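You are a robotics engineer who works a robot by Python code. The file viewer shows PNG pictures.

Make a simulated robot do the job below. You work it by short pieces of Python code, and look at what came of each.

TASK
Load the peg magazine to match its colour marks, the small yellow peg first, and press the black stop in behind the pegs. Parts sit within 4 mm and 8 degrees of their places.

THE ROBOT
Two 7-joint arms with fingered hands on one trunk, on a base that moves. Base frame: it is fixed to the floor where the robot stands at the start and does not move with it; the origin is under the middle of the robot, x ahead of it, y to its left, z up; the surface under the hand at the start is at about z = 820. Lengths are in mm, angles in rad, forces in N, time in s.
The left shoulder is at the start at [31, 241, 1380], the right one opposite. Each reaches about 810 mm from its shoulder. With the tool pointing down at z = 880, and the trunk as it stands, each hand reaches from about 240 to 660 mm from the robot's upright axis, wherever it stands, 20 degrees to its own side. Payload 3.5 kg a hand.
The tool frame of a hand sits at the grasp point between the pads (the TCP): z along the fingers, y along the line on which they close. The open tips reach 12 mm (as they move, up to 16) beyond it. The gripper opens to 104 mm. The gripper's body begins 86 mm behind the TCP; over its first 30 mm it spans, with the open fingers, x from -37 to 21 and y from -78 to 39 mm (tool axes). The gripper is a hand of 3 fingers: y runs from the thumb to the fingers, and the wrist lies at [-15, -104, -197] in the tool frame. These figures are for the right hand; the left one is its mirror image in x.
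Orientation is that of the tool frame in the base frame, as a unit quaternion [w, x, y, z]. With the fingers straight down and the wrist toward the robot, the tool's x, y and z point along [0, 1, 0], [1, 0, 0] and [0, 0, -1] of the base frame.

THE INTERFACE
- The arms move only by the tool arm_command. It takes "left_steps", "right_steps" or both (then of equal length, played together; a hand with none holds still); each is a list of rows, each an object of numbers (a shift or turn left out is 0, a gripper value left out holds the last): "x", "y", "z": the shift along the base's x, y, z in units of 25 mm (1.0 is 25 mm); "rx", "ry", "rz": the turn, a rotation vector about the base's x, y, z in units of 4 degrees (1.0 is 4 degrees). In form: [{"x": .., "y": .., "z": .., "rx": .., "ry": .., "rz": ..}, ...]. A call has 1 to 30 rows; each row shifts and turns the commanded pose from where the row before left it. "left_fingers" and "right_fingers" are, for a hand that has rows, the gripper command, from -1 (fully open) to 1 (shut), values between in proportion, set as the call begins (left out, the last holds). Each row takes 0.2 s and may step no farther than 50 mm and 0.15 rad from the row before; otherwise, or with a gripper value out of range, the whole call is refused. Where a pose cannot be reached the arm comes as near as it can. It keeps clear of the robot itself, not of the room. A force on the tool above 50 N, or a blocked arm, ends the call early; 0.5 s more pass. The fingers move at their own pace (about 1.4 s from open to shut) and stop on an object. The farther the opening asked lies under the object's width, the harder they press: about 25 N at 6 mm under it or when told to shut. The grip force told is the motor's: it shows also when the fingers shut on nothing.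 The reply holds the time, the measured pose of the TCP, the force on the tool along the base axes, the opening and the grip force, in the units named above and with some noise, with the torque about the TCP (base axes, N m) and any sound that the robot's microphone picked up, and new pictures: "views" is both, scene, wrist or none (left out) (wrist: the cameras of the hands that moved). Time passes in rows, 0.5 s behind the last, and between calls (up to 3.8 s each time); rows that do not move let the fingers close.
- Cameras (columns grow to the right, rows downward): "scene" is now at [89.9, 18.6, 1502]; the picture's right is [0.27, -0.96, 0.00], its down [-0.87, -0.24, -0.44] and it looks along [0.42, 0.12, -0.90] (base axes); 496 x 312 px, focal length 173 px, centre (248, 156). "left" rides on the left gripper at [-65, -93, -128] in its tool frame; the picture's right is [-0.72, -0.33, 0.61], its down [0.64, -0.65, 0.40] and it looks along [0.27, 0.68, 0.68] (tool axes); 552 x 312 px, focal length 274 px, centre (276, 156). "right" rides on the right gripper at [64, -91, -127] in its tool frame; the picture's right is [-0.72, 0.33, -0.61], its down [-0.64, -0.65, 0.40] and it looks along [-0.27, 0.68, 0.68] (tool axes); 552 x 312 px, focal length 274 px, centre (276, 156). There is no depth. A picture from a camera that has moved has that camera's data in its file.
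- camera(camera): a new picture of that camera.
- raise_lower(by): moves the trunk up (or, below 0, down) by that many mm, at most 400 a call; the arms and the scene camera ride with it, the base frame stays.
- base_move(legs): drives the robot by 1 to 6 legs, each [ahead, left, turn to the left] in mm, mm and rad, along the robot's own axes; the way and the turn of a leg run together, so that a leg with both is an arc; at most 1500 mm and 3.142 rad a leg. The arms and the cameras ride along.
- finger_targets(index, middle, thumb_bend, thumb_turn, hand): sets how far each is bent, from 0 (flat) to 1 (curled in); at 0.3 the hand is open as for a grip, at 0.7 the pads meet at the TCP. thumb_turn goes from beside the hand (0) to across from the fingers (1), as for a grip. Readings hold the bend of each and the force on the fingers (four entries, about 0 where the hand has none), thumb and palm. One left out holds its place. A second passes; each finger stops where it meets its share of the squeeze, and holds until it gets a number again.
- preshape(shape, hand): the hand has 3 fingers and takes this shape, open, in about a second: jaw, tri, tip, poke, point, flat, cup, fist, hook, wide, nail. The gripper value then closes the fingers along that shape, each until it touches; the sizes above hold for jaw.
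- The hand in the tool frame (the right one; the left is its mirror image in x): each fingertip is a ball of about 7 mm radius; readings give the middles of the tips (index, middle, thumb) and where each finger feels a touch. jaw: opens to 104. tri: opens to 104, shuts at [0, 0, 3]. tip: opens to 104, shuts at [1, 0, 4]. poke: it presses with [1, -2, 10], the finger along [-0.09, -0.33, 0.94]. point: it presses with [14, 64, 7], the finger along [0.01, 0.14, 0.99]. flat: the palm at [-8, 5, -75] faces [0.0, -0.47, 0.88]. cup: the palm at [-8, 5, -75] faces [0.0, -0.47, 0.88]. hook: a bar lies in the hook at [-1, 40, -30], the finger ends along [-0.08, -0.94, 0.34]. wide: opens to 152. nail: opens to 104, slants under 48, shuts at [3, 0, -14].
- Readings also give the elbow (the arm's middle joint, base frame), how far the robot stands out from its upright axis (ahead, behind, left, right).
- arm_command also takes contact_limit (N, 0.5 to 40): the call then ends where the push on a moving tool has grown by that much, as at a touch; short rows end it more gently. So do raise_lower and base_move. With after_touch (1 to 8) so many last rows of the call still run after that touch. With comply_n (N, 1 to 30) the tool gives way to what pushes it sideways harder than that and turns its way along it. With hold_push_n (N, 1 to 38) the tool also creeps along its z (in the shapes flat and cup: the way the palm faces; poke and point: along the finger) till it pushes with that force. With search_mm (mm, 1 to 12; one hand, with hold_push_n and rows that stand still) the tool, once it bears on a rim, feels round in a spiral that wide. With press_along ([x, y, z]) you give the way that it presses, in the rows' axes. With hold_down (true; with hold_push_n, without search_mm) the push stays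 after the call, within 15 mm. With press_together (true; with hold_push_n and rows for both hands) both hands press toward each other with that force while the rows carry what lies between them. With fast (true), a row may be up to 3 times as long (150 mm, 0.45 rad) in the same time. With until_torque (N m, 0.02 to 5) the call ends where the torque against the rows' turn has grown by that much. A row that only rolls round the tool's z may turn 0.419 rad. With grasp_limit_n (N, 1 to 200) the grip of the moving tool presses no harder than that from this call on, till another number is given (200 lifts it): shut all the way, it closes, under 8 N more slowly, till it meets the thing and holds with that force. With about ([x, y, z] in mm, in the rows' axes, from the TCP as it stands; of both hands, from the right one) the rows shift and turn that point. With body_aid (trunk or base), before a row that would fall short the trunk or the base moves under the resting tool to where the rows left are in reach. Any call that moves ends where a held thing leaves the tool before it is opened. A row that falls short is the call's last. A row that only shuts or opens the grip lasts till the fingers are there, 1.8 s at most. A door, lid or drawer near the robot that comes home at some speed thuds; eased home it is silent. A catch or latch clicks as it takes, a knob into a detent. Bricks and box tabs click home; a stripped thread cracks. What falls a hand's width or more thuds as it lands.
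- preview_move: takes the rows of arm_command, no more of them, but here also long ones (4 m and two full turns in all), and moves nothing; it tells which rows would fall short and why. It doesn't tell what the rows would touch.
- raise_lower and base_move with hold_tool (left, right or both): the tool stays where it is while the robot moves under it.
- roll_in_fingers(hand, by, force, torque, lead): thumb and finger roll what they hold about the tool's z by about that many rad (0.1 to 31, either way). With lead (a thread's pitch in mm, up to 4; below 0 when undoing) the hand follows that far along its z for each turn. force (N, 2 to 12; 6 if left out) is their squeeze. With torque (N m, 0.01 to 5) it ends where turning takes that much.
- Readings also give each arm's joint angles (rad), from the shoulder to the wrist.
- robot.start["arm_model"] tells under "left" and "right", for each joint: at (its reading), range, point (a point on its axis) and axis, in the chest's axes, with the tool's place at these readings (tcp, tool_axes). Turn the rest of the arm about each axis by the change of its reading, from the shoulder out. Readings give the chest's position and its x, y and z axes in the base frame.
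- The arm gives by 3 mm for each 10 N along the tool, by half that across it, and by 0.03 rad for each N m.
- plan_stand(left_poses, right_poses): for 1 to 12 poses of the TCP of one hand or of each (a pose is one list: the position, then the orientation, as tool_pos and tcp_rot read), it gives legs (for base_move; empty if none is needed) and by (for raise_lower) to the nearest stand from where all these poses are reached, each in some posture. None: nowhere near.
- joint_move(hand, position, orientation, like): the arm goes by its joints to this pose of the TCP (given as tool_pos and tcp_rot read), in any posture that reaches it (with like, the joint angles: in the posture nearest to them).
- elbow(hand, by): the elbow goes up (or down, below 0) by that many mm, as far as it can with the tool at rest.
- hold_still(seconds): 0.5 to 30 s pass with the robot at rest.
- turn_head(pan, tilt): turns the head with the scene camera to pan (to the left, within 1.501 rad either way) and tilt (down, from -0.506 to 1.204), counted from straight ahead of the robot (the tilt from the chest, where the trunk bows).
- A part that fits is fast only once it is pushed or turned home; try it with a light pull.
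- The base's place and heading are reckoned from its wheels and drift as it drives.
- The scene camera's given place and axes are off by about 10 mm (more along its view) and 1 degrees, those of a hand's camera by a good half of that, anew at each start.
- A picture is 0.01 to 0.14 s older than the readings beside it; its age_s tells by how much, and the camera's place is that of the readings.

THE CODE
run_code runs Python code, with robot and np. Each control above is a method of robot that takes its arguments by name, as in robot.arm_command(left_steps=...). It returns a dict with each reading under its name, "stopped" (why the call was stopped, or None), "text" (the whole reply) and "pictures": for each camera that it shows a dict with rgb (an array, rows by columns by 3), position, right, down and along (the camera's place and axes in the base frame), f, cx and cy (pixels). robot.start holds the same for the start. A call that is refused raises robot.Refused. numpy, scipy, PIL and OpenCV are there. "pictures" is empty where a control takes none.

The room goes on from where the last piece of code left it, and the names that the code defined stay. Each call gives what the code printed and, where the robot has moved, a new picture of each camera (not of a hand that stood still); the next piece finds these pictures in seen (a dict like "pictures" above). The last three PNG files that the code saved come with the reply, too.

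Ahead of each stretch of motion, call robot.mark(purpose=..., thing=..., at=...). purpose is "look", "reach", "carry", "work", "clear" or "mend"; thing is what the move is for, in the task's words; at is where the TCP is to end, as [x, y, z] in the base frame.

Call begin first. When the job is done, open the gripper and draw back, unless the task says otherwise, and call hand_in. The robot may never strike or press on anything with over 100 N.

Request:
begin()

```text
The code runs in /workdir/runs/start0.
t: 0.0
left_tool_pos: [368.7, 415.5, 1110.9]
left_tcp_rot: [0.0, 0.707, 0.707, 0.001]
left_contact_force: [0.7, -0.4, -0.4]
left_ft_torque: [0.0, -0.01, 0.01]
left_grip_width: 103.5
left_grip_force: 0.1
left_shape: jaw
left_bend: [0.3, 0.3, 0.3, 0.97]
left_finger forces: [0.1, 0.0, 0.0, 0.0, 0.0, 0.0]
left_fingertips: [[-6.2, 57.0, 3.1], [11.3, 59.3, 4.1], [0.0, -58.9, 1.8]]
left_joint angles: [-0.143, 0.787, 0.435, 2.22, 0.845, -1.497, 0.194]
left_elbow: [19.5, 462.8, 1175.5]
right_tool_pos: [567.0, -37.2, 1115.9]
right_tcp_rot: [0.0, 0.707, 0.707, 0.0]
right_contact_force: [0.2, -0.5, 0.5]
right_ft_torque: [0.0, 0.03, 0.01]
right_grip_width: 103.4
right_grip_force: 0.2
right_shape: jaw
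right_bend: [0.3, 0.3, 0.3, 0.97]
right_finger forces: [0.0, 0.0, 0.1, 0.0, 0.1, 0.0]
right_fingertips: [[5.7, 58.0, 3.8], [-11.0, 59.3, 4.3], [0.2, -58.7, 1.8]]
right_joint angles: [1.276, 0.258, -1.323, 1.436, -2.487, 1.398, -2.004]
right_elbow: [316.4, -287.9, 1291.5]
trunk travel left (down, up): [-475.0, 279.0]
robot x, y, heading: [-3.2, -5.3, -0.0]
stands out: [642.0, 240.0, 533.0, 359.0]
chest position: [11.0, 0.0, 1380.9]
chest axes: [[0.9995, 0.0, -0.0301], [0.0, 1.0, 0.0], [0.0301, 0.0, 0.9995]]
head pan, tilt: [0.274, 1.117]
at 0 s; pictures: scene, right, left
```

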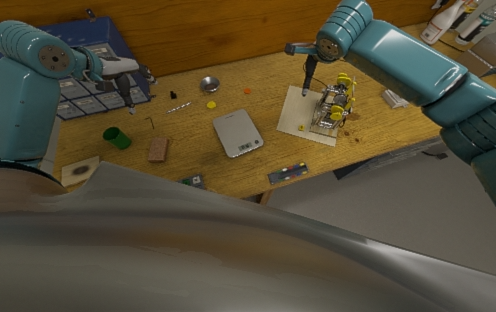

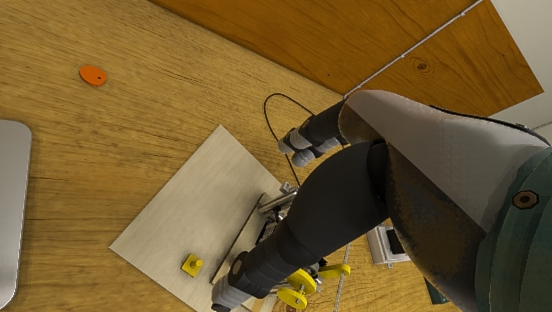

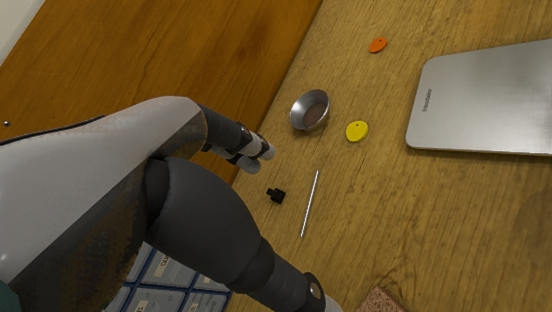

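```python
from PIL import Image
import numpy as np, os
print(robot.start.keys())
P=robot.start['pictures']
for k,v in P.items():
    print(k,{a:(b if a!='rgb' else b.shape) for a,b in v.items()})
def save(p,name,box=None,s=3):
    im=Image.fromarray(np.asarray(p['rgb']).astype(np.uint8))
    if box: im=im.crop(box)
    im=im.resize((int(im.width*s),int(im.height*s)),Image.LANCZOS); im.save(name)
save(P['scene'],'s0.png',None,3)
save(P['scene'],'s1.png',(250,50,420,200),8)
save(P['right'],'r0.png',None,3)
print(robot.start['arm_model'])
print(os.getcwd())
```

```text
dict_keys(['stopped', 'text', 't', 'left_tool_pos', 'left_tcp_rot', 'left_contact_force', 'left_ft_torque', 'left_grip_width', 'left_grip_force', 'left_shape', 'left_bend', 'left_finger forces', 'left_fingertips', 'left_joint angles', 'left_elbow', 'right_tool_pos', 'right_tcp_rot', 'right_contact_force', 'right_ft_torque', 'right_grip_width', 'right_grip_force', 'right_shape', 'right_bend', 'right_finger forces', 'right_fingertips', 'right_joint angles', 'right_elbow', 'trunk travel left (down, up)', 'robot x, y, heading', 'stands out', 'chest position', 'chest axes', 'head pan, tilt', 'pictures', 'arm_model'])
scene {'position': array([  89.9,   18.6, 1502. ]), 'right': array([ 0.2704, -0.9628,  0.    ]), 'down': array([-0.8656, -0.2431, -0.4378]), 'along': array([ 0.4215,  0.1184, -0.8991]), 'f': 173.1, 'cx': 248.0, 'cy': 156.0, 'age_s': 0.031, 'rgb': (312, 496, 3)}
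right {'position': array([ 473.8,   26.3, 1243.3]), 'right': array([ 0.3267, -0.7188,  0.6137]), 'down': array([-0.6531, -0.641 , -0.4032]), 'along': array([ 0.6832, -0.2691, -0.6788]), 'f': 273.7, 'cx': 276.0, 'cy': 156.0, 'age_s': 0.044, 'rgb': (312, 552, 3)}
left {'position': array([ 276.2,  351.5, 1239.1]), 'right': array([-0.3272, -0.7189, -0.6133]), 'down': array([-0.6521,  0.6415, -0.404 ]), 'along': array([ 0.6839,  0.2679, -0.6786]), 'f': 273.7, 'cx': 276.0, 'cy': 156.0, 'age_s': 0.018, 'rgb': (312, 552, 3)}
{'left': {'at': [-0.14329, 0.78679, 0.43494, 2.22041, 0.84561, -1.49697, 0.19321], 'range': [[-1.15192, 2.96706], [-0.40143, 2.56563], [-2.56563, 2.56563], [0.03491, 2.51327], [-2.86234, 2.86234], [-2.00713, 2.00713], [-3.00197, 3.00197]], 'point': [[20.0, 173.5, 0.0], [20.0, 240.5, 0.0], [10.9, 304.6, -63.2], [16.6, 462.6, -206.0], [102.8, 466.9, -169.7], [256.0, 430.7, -64.7], [290.5, 430.7, -107.6]], 'axis': [[0.0, -1.0, 0.0], [0.9897, 0.0, -0.1429], [0.1009, -0.7081, 0.6989], [0.3253, -0.6404, -0.6957], [-0.8097, 0.1914, -0.5547], [-0.1497, -0.9814, -0.12], [-0.6256, 0.0, 0.7801]], 'slides': [False, False, False, False, False, False, False], 'tcp': [366.4, 415.6, -258.7], 'tool_axes': [[0.0, 1.0, 0.0], [0.9995, 0.0, 0.0302], [0.0302, 0.0, -0.9995]]}, 'right': {'at': [1.27601, 0.25813, -1.32244, 1.43606, -2.48762, 1.39801, -2.00329], 'range': [[-1.15192, 2.96706], [-0.40143, 2.56563], [-2.56563, 2.56563], [0.03491, 2.51327], [-2.86234, 2.86234], [-2.00713, 2.00713], [-3.00197, 3.00197]], 'point': [[20.0, -173.5, 0.0], [20.0, -240.5, 0.0], [103.7, -263.6, -25.4], [307.9, -290.6, -80.0], [371.3, -221.8, -77.6], [452.7, -52.5, -54.1], [487.1, -52.5, -97.0]], 'axis': [[0.0, -1.0, 0.0], [-0.2905, 0.0, -0.9569], [0.9252, -0.2552, -0.2809], [0.2215, -0.2377, 0.9457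], [0.4297, 0.8944, 0.1242], [-0.7083, 0.4191, -0.568], [0.6256, 0.0, -0.7802]], 'slides': [False, False, False, False, False, False, False], 'tcp': [563.0, -37.4, -248.1], 'tool_axes': [[0.0, 1.0, 0.0], [0.9995, 0.0, 0.0301], [0.0301, 0.0, -0.9995]]}}
/workdir/runs/start0
at 0 s; pictures: s0.png, s1.png, r0.png
```

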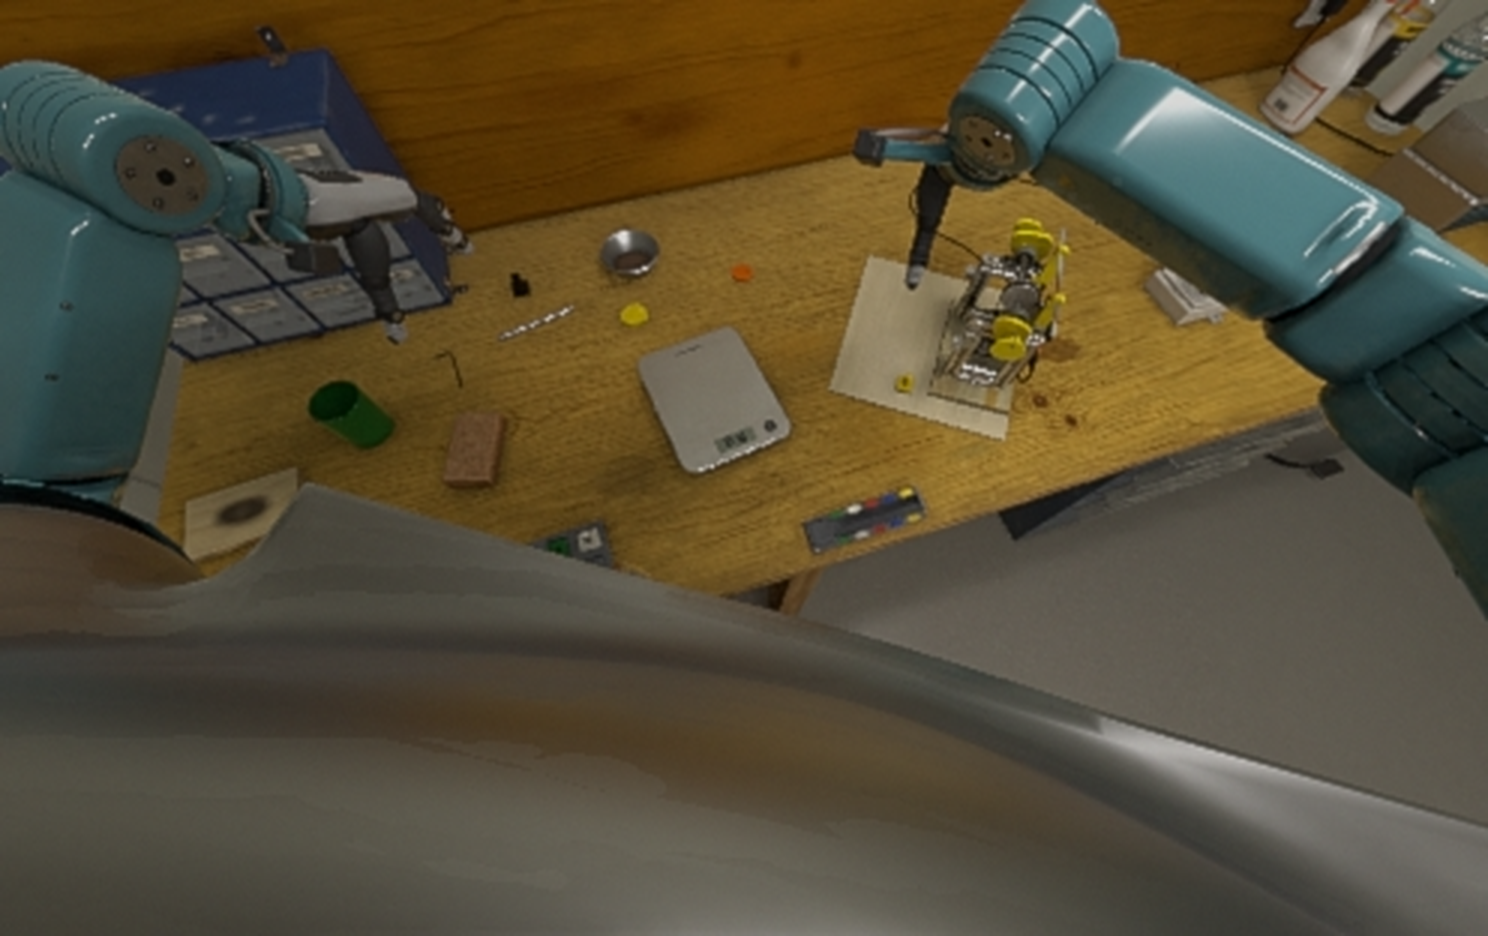

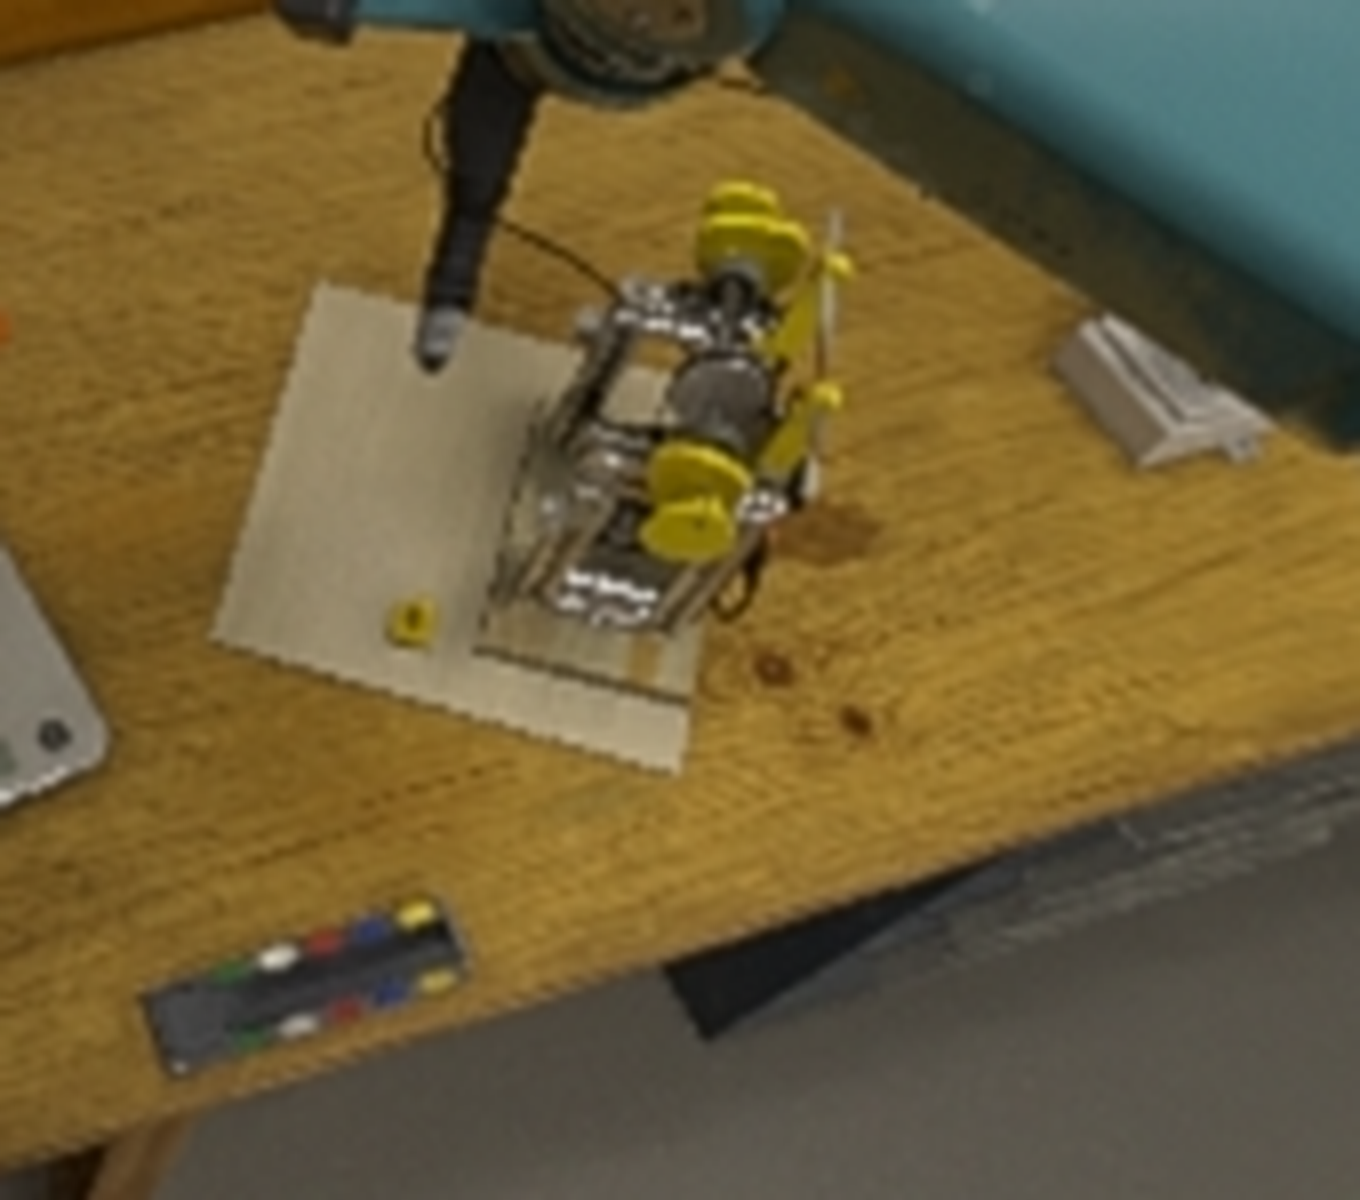

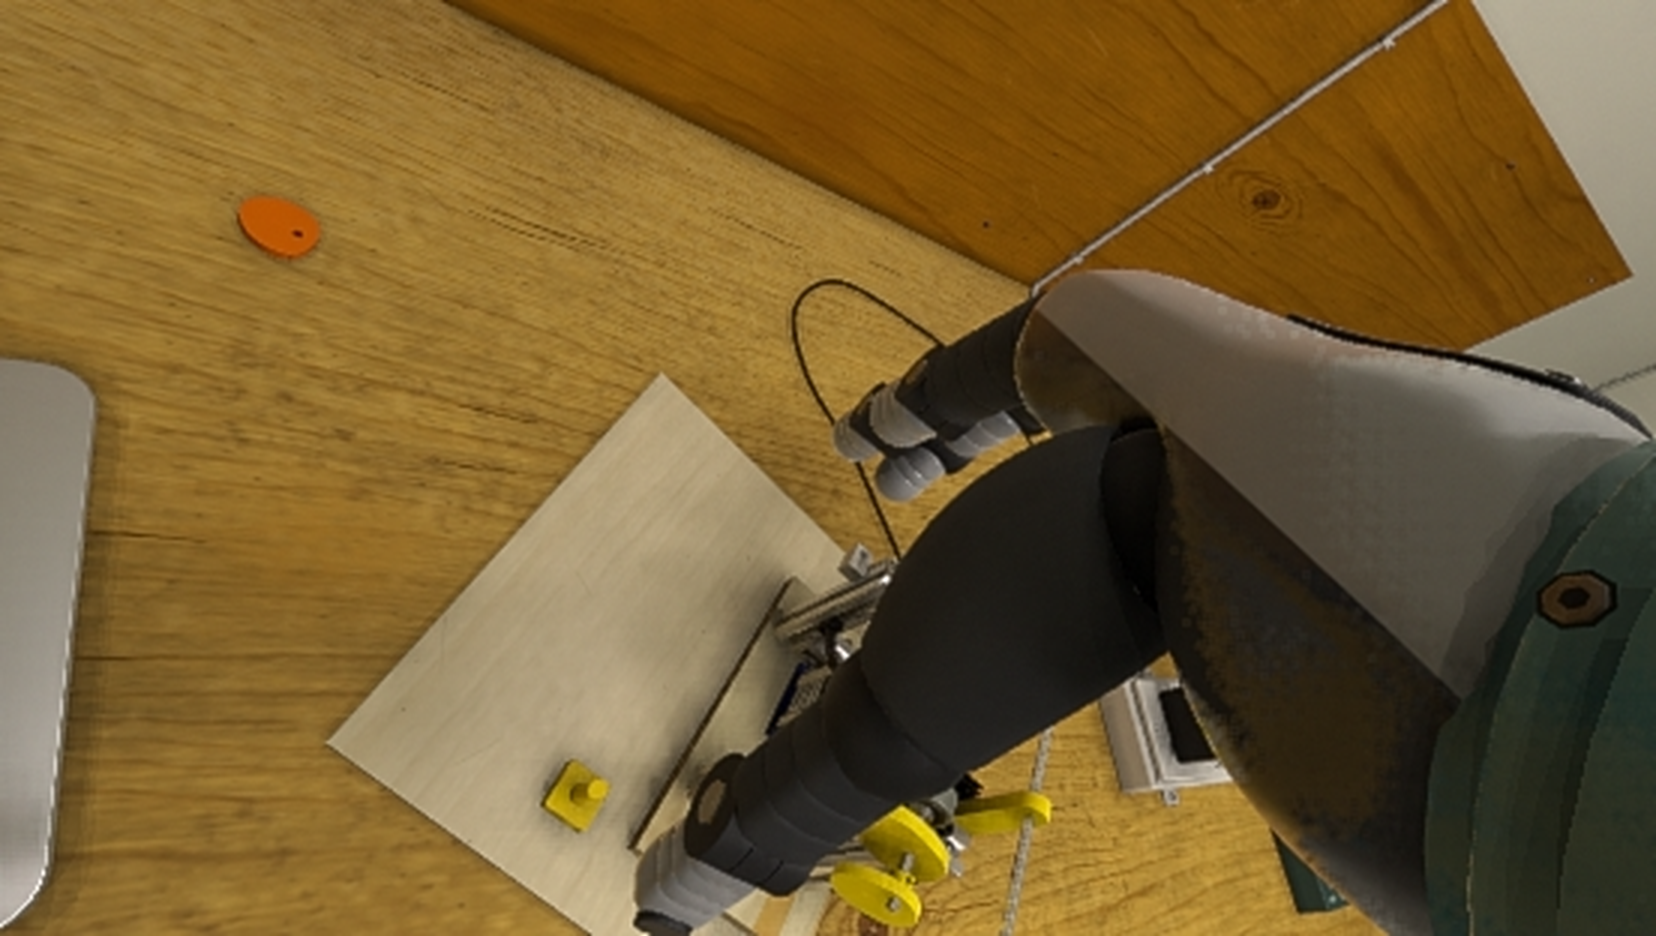

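```python
def ray(p,u,v):
    d=np.array(p['along'])+np.array(p['right'])*(u-p['cx'])/p['f']+np.array(p['down'])*(v-p['cy'])/p['f']
    return np.array(p['position'],float),d/np.linalg.norm(d)
def bp(p,u,v,z=820):
    o,d=ray(p,u,v); return o+d*(z-o[2])/d[2]
def proj(p,X):
    d=np.asarray(X,float)-p['position']
    return np.stack([p['cx']+p['f']*(d@p['right'])/(d@p['along']),p['cy']+p['f']*(d@p['down'])/(d@p['along'])],-1)
def tri(obs):
    A=np.zeros((3,3));b=np.zeros(3)
    for p,u,v in obs:
        o,d=ray(p,u,v);M=np.eye(3)-np.outer(d,d);A+=M;b+=M@o
    X=np.linalg.solve(A,b)
    return X,[np.linalg.norm(np.cross(X-ray(p,u,v)[0],ray(p,u,v)[1])) for p,u,v in obs]
np.set_printoptions(precision=1,suppress=True,linewidth=150)
S=P['scene']
for n,(u,v) in dict(yel=(904,383),black=(519,285),magL=(810,538),magR=(922,500),tray=(590,540),green=(558,547),edge1=(760,590),edge2=(1300,415),wall=(700,185),scale=(715,400),cup=(370,430),mach=(1000,330),block=(475,450)).items():
    print(n,bp(S,u/3,v/3))
print(tri([(S,904/3,383/3),(P['right'],575/3,797/3)]))
print(tri([(S,519/3,287/3),(P['left'],277,196)]))
print(tri([(S,741/3,272/3),(P['left'],378,45),(P['right'],279/3,226/3)]))
save(P['left'],'l0.png',(230,150,330,250),10)
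save(P['scene'],'s1.png',(160,150,320,200),9)
save(P['right'],'r0.png',(160,235,230,295),14)
```

```text
yel [622.8 -95.5 820. ]
black [647.9 587.4 820. ]
magL [331.3  -7.5 820. ]
magR [ 429.3 -148.3  820. ]
tray [247.1 281.7 820. ]
green [226.2 319.6 820. ]
edge1 [244.1  40.1 820. ]
edge2 [ 727.9 -689.9  820. ]
wall [988.5 361.9 820. ]
scale [511.  183.9 820. ]
cup [318.1 671.1 820. ]
mach [ 773.7 -235.5  820. ]
block [330.2 501.3 820. ]
(array([595. , -89.1, 855.2]), [np.float64(0.5814077601458629), np.float64(0.581407760145814)])
(array([577.4, 528.7, 880.8]), [np.float64(13.097315577678023), np.float64(13.097315577678074)])
(array([758.2, 205.7, 824.3]), [np.float64(17.243221202276224), np.float64(14.256372868629352), np.float64(6.084747611310457)])
at 0 s; pictures: l0.png, s1.png, r0.png
```

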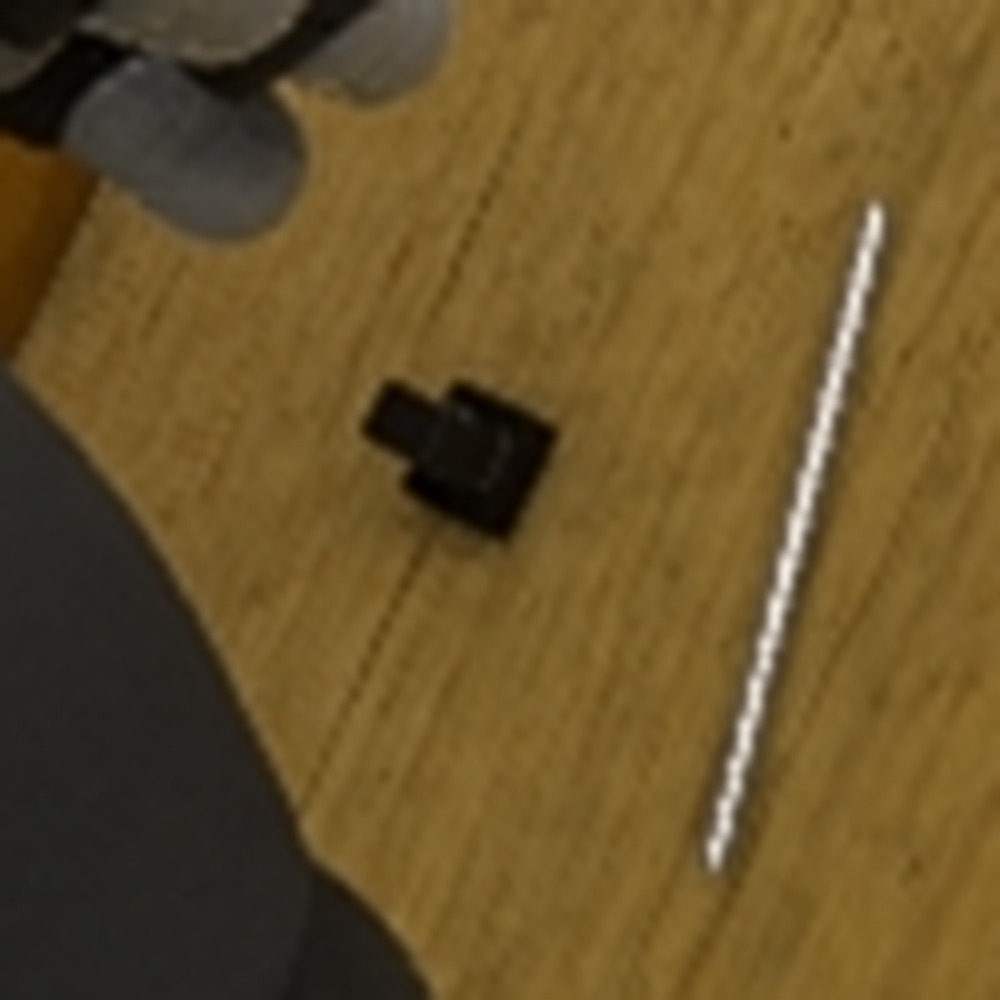

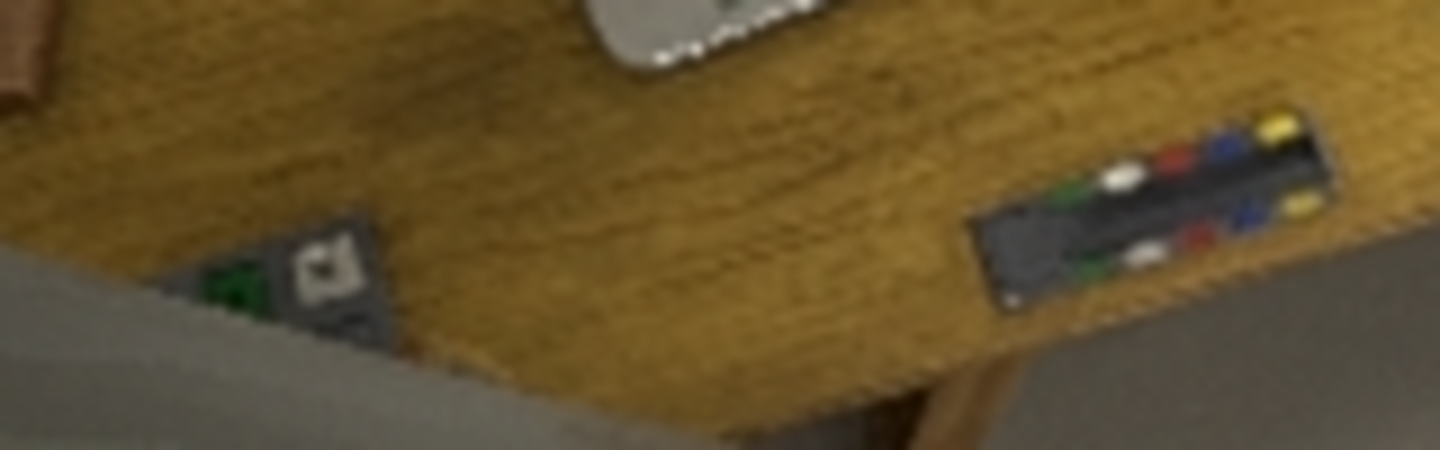

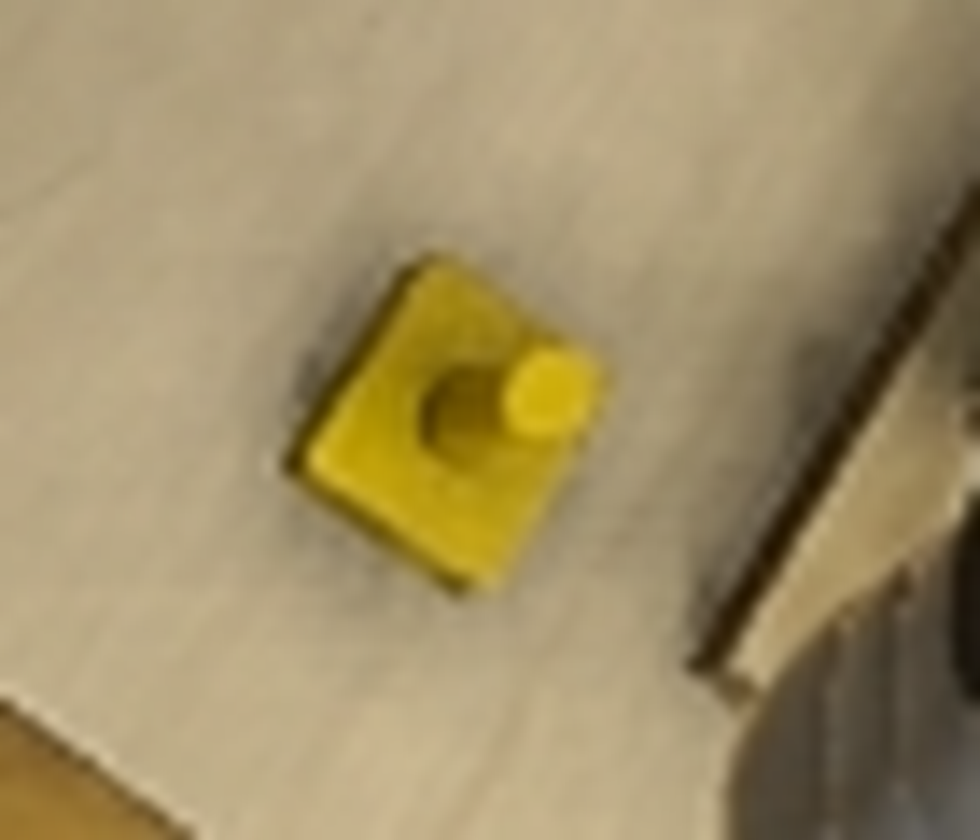

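```python
robot.mark(purpose="look",thing="pegs in the tray",at=[369,416,1111])
r=robot.turn_head(pan=0.6,tilt=1.204)
S1=r['pictures']['scene']
print({a:b for a,b in S1.items() if a!='rgb'})
save(S1,'s0.png',None,3)
```

```text
{'position': array([  74.7,   34.7, 1496.7]), 'right': array([ 0.6, -0.8,  0. ]), 'down': array([-0.8, -0.5, -0.4]), 'along': array([ 0.3,  0.2, -0.9]), 'f': 173.1, 'cx': 248.0, 'cy': 156.0, 'age_s': 0.018}
at 1 s; pictures: scene, s0.png
```

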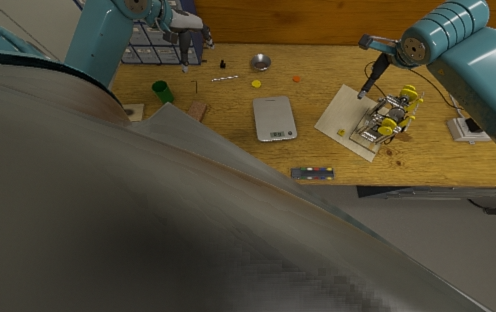

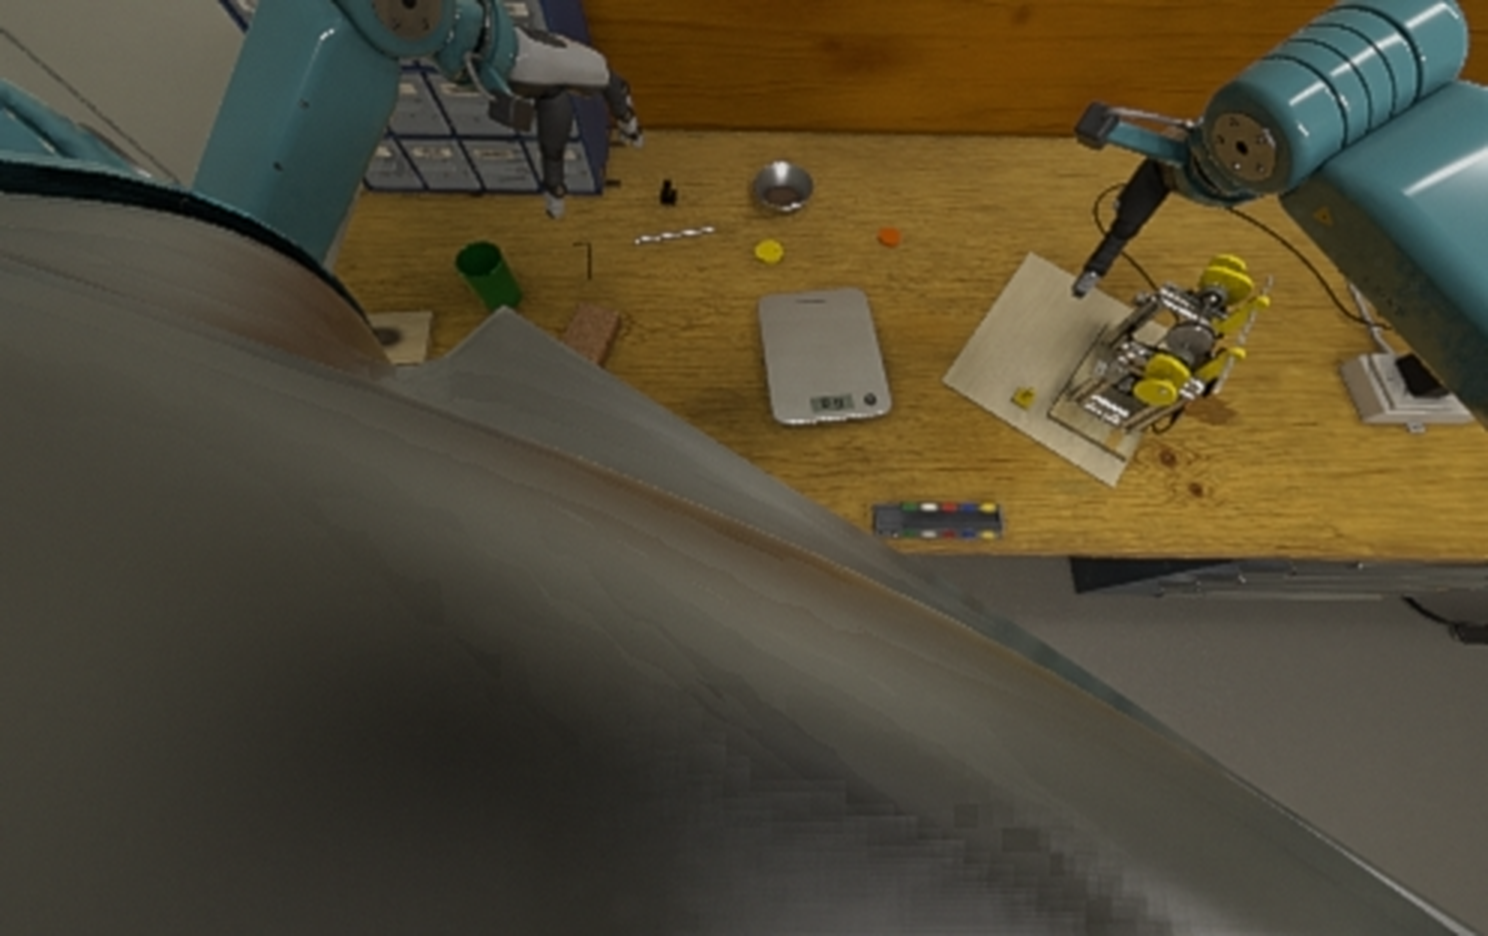

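```python
r=robot.turn_head(pan=0.3,tilt=0.85)
S2=r['pictures']['scene']
np.set_printoptions(precision=3,suppress=True,linewidth=150)
print({a:b for a,b in S2.items() if a!='rgb'})
def avg(cam,n=6):
    ps=[robot.camera(camera=cam)['pictures'][cam] for i in range(n)]
    p=dict(ps[-1]); p['rgb']=np.mean([q['rgb'].astype(float) for q in ps],0).round().astype(np.uint8)
    for k in ['position','right','down','along']: p[k]=np.mean([q[k] for q in ps],0)
    return p
S2=avg('scene')
save(S2,'s0.png',None,3)
```

```text
{'position': array([ 108.1,   26.1, 1523. ]), 'right': array([ 0.296, -0.955,  0.   ]), 'down': array([-0.719, -0.223, -0.659]), 'along': array([ 0.629,  0.195, -0.752]), 'f': 173.1, 'cx': 248.0, 'cy': 156.0, 'age_s': 0.048}
at 2 s; pictures: scene, s0.png
```

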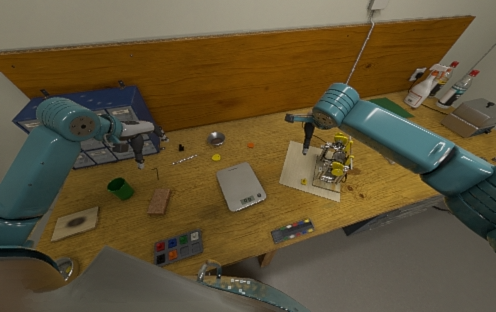

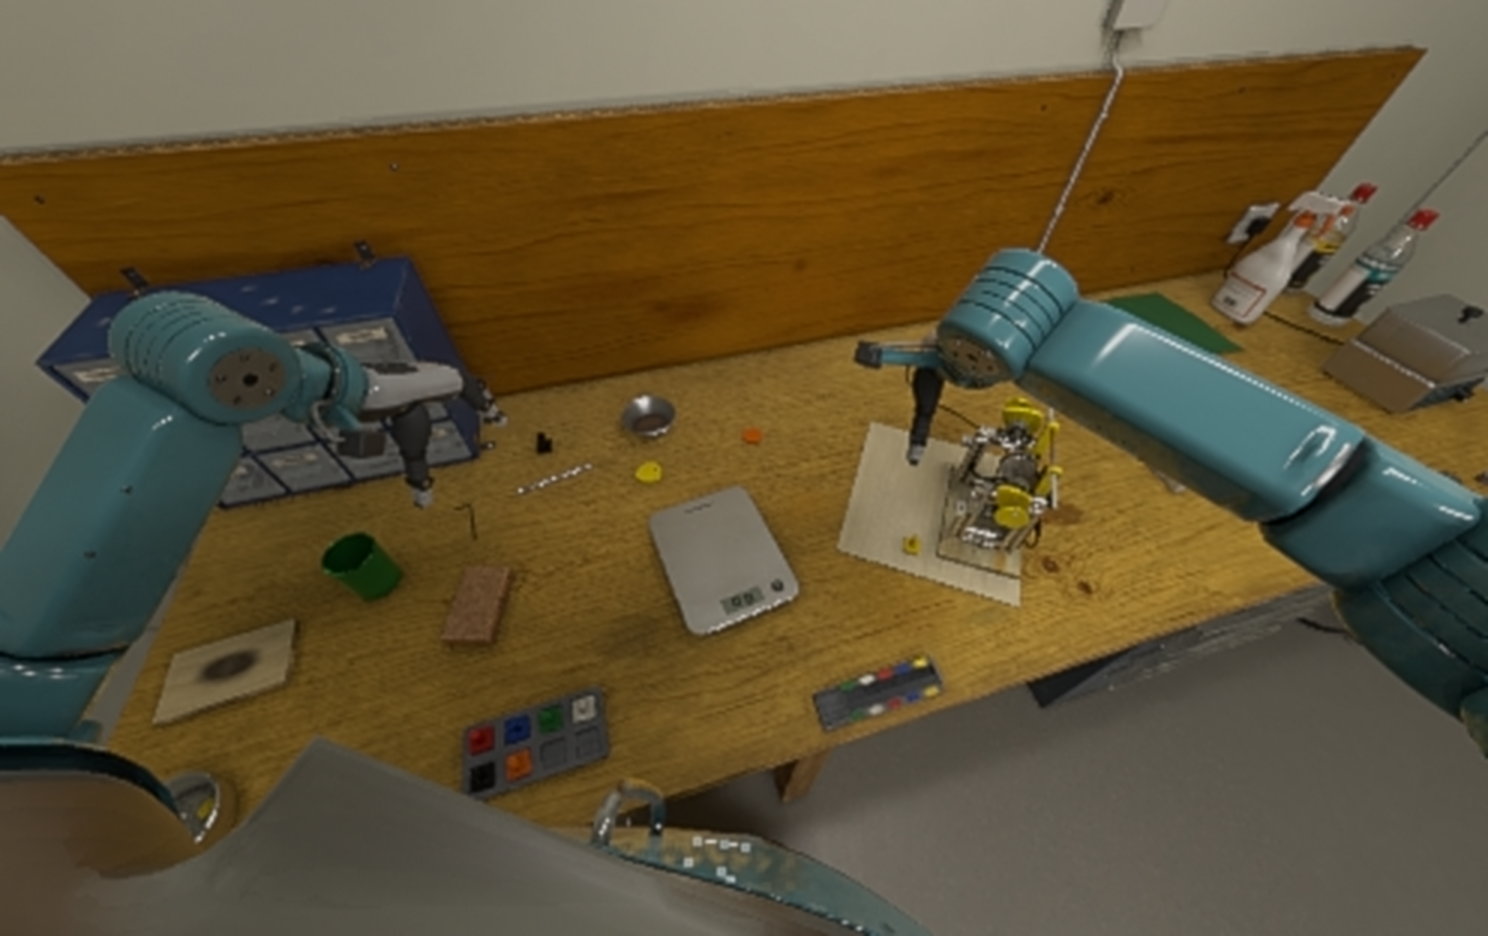

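```python
import cv2
def ortho(p,c,ang,w,h,z,s=4,name=None,grid=None):
    # picture right = direction ang-90deg ; picture up = direction ang
    up=np.array([np.cos(ang),np.sin(ang),0]); rt=np.array([np.sin(ang),-np.cos(ang),0])
    a=(np.arange(int(w*s))+.5)/s-w/2; b=h/2-(np.arange(int(h*s))+.5)/s
    A,B=np.meshgrid(a,b)
    X=np.array([c[0],c[1],z])+A[...,None]*rt+B[...,None]*up
    uv=proj(p,X).astype(np.float32)
    im=cv2.remap(np.asarray(p['rgb']).astype(np.uint8),uv[...,0]-.5,uv[...,1]-.5,cv2.INTER_CUBIC)
    if grid:
        for g in np.arange(-(w//2//grid)*grid,w/2,grid):
            x=int((g+w/2)*s); cv2.line(im,(x,0),(x,12),(0,255,255),1); cv2.putText(im,str(int(g)),(x+2,22),0,0.4,(0,255,255),1)
        for g in np.arange(-(h//2//grid)*grid,h/2,grid):
            y=int((h/2-g)*s); cv2.line(im,(0,y),(12,y),(0,255,255),1); cv2.putText(im,str(int(g)),(14,y+4),0,0.4,(0,255,255),1)
    if name: Image.fromarray(im).save(name)
    return im
for n,(u,v) in dict(yel=(911,545),red=(481,740),blue=(517,729),green=(551,718),white=(584,708),black=(483,776),orange=(519,765),magL=(820,712),magR=(937,674),e1=(780,768),e2=(1320,585)).items():
    print(n,bp(S2,u/3,v/3,825))
save(S2,'s1.png',(145,220,215,275),16)
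ortho(S2,(380,-78),0.6,220,100,830,6,'o1.png',20)
ortho(S2,(330,200),0.6,1000,700,820,1.4,'o2.png',100);
```

```text
yel [615.41  -93.042 825.   ]
red [173.389 383.593 825.   ]
blue [197.269 348.583 825.   ]
green [221.027 315.06  825.   ]
white [243.958 281.277 825.   ]
black [141.058 357.63  825.   ]
orange [163.573 323.715 825.   ]
magL [328.182  -6.379 825.   ]
magR [ 420.821 -144.864  825.   ]
e1 [252.579  26.173 825.   ]
e2 [ 724.772 -682.512  825.   ]
at 2 s; pictures: s1.png, o1.png, o2.png
```

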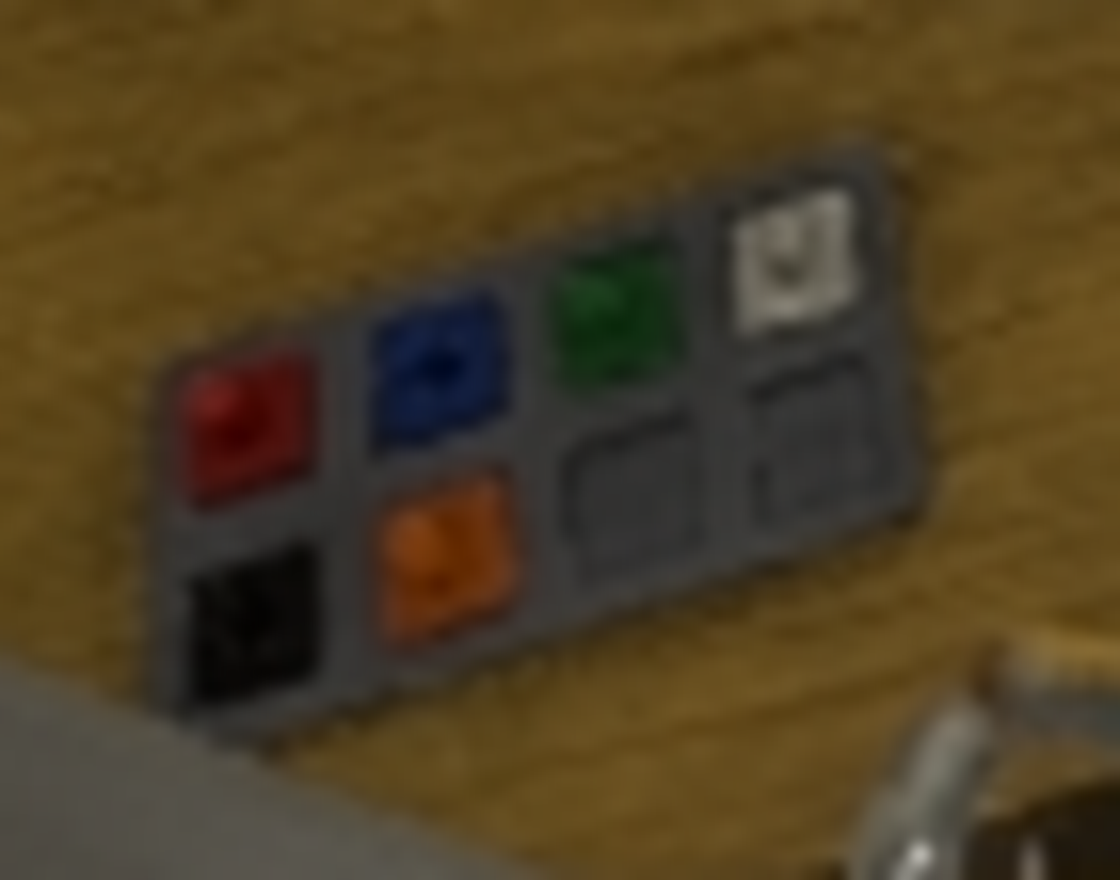

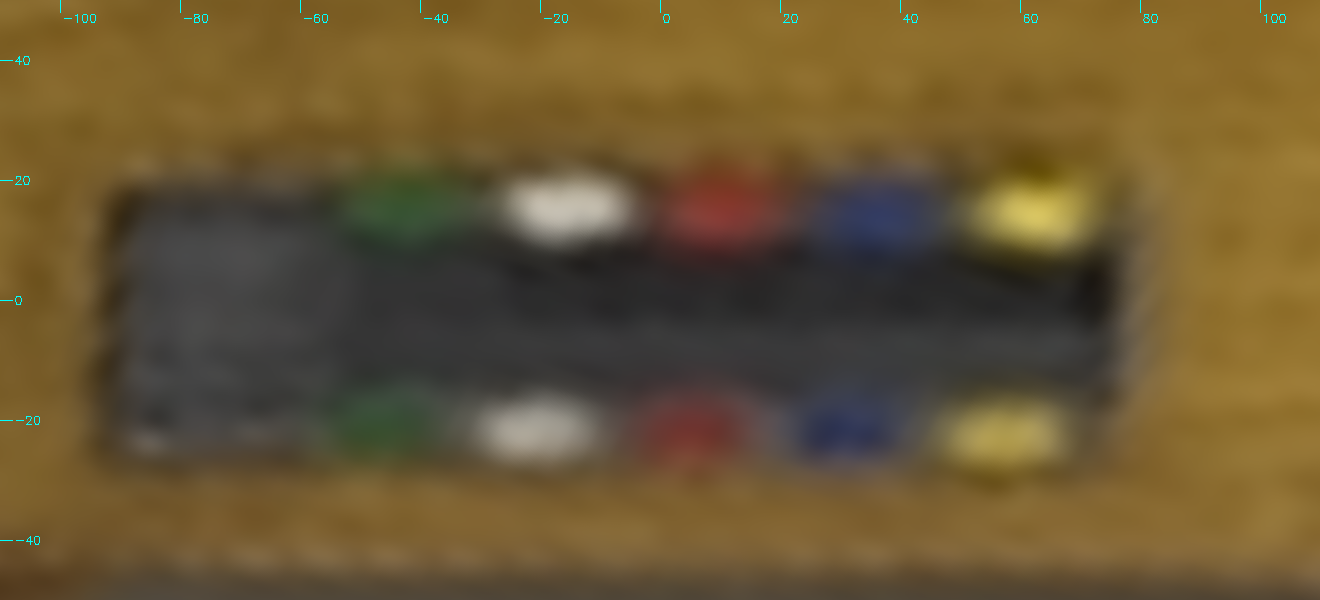

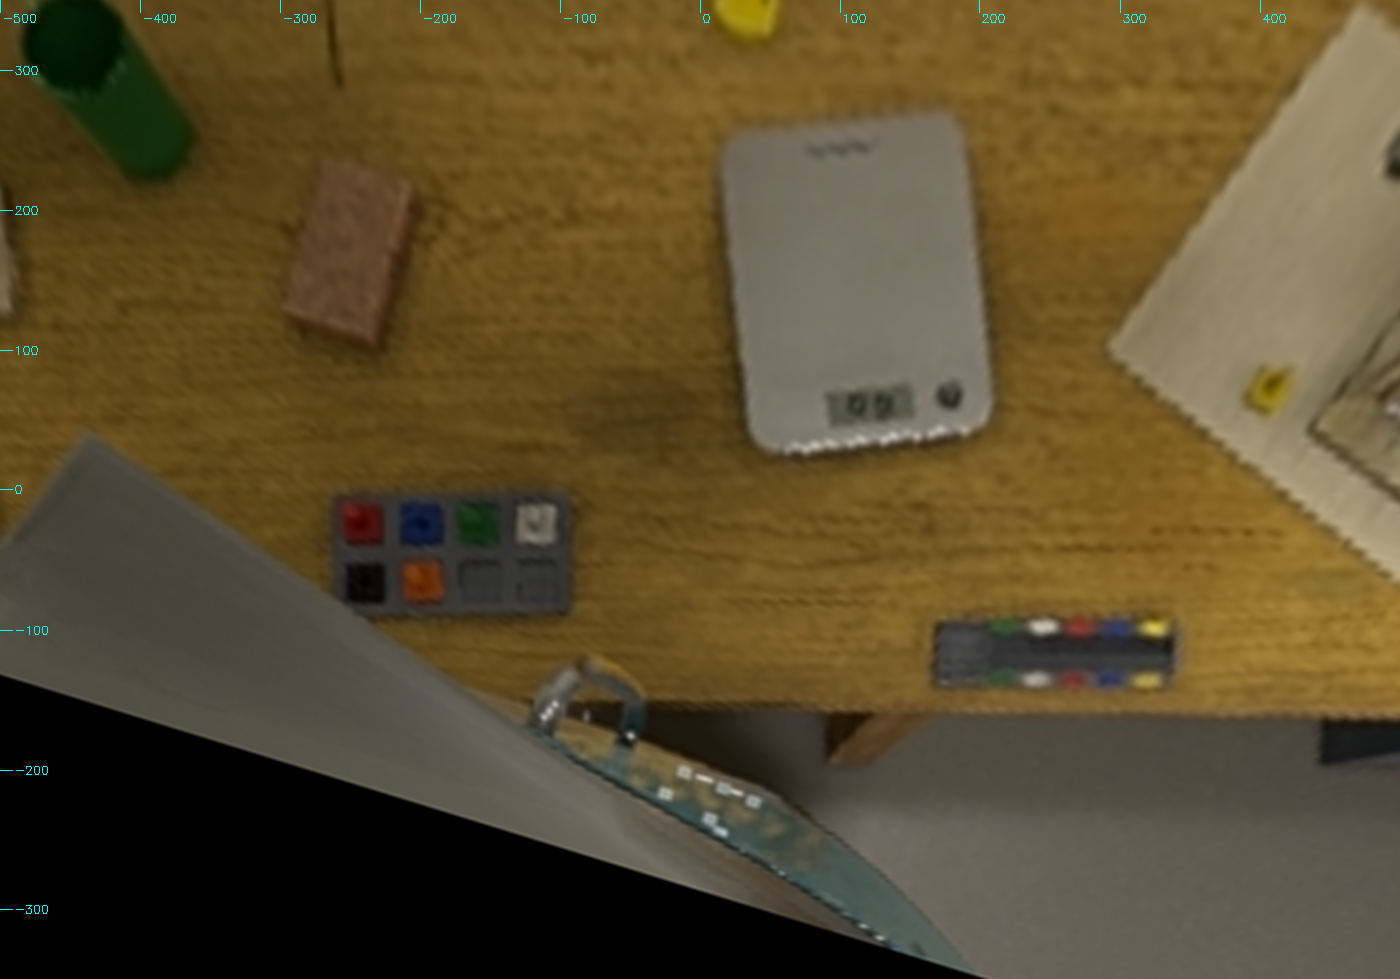

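```python
from scipy.spatial.transform import Rotation as Rot
R0=np.array([[0,1,0],[1,0,0],[0,0,-1.]])
def Ryaw(deg): return Rot.from_euler('z',deg,degrees=True).as_matrix()@R0
def q2R(q): return Rot.from_quat([q[1],q[2],q[3],q[0]]).as_matrix()
def R2q(R):
    q=Rot.from_matrix(R).as_quat(); return [q[3],q[0],q[1],q[2]]
def pose(p,yaw): return [float(x) for x in list(p)+R2q(Ryaw(yaw))]
r=robot.camera(camera='right'); print(r.keys()); print(r['text'])
RA=avg('right',8); LA=avg('left',8)
def c14(u,v): return (160+u/14,235+v/14)
for z in (826,830):
    C=np.array([bp(RA,*c14(*uv),z) for uv in [(440,255),(305,460),(480,590),(612,385)]])
    print(z,C,np.linalg.norm(C-np.roll(C,1,0),axis=1),np.degrees(np.arctan2(*(C-np.roll(C,1,0))[:,[1,0]].T)),C.mean(0))
    for zt in (845,850,855,860): print(zt,bp(RA,*c14(550,390),zt))
ortho(RA,(620,-130),0,300,300,825,4,'o1.png',20)
ortho(S2,(620,-130),0,300,300,825,4,'o2.png',20)
rp=[pose((612,-92,848),-3),pose((340,-22,848),34),pose((412,-130,848),34)]
lp=[pose((197,349,848),34),pose((173,384,848),34),pose((244,281,848),34),pose((141,358,848),34),pose((340,-22,848),34),pose((398,-108,848),34)]
print(robot.plan_stand(right_poses=rp)['text'])
print(robot.plan_stand(left_poses=lp)['text'])
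print(robot.plan_stand(left_poses=lp,right_poses=rp)['text'])
```

```text
dict_keys(['stopped', 'text', 'taken', 'pictures'])
taken
826 [[ 618.29   -87.001  826.   ]
 [ 593.997  -85.91   826.   ]
 [ 592.752 -109.345  826.   ]
 [ 617.165 -111.165  826.   ]] [24.191 24.317 23.468 24.48 ] [ 87.334 177.428 -93.041  -4.264] [605.551 -98.355 826.   ]
845 [606.793 -99.281 845.   ]
850 [605.124 -97.705 850.   ]
855 [603.454 -96.129 855.   ]
860 [601.785 -94.552 860.   ]
830 [[ 616.905  -85.915  830.   ]
 [ 592.845  -84.834  830.   ]
 [ 591.612 -108.045  830.   ]
 [ 615.79  -109.848  830.   ]] [23.959 24.084 23.243 24.245] [ 87.334 177.428 -93.041  -4.264] [604.288 -97.16  830.   ]
845 [606.793 -99.281 845.   ]
850 [605.124 -97.705 850.   ]
855 [603.454 -96.129 855.   ]
860 [601.785 -94.552 860.   ]
legs: []
by: -200.0
legs: [[75.0, -150.0, 0.0]]
by: 0.0
legs: [[0.0, -225.0, 0.0], [0.0, 0.0, 0.524]]
by: -200.0
at 2 s; pictures: scene, o1.png, o2.png
```

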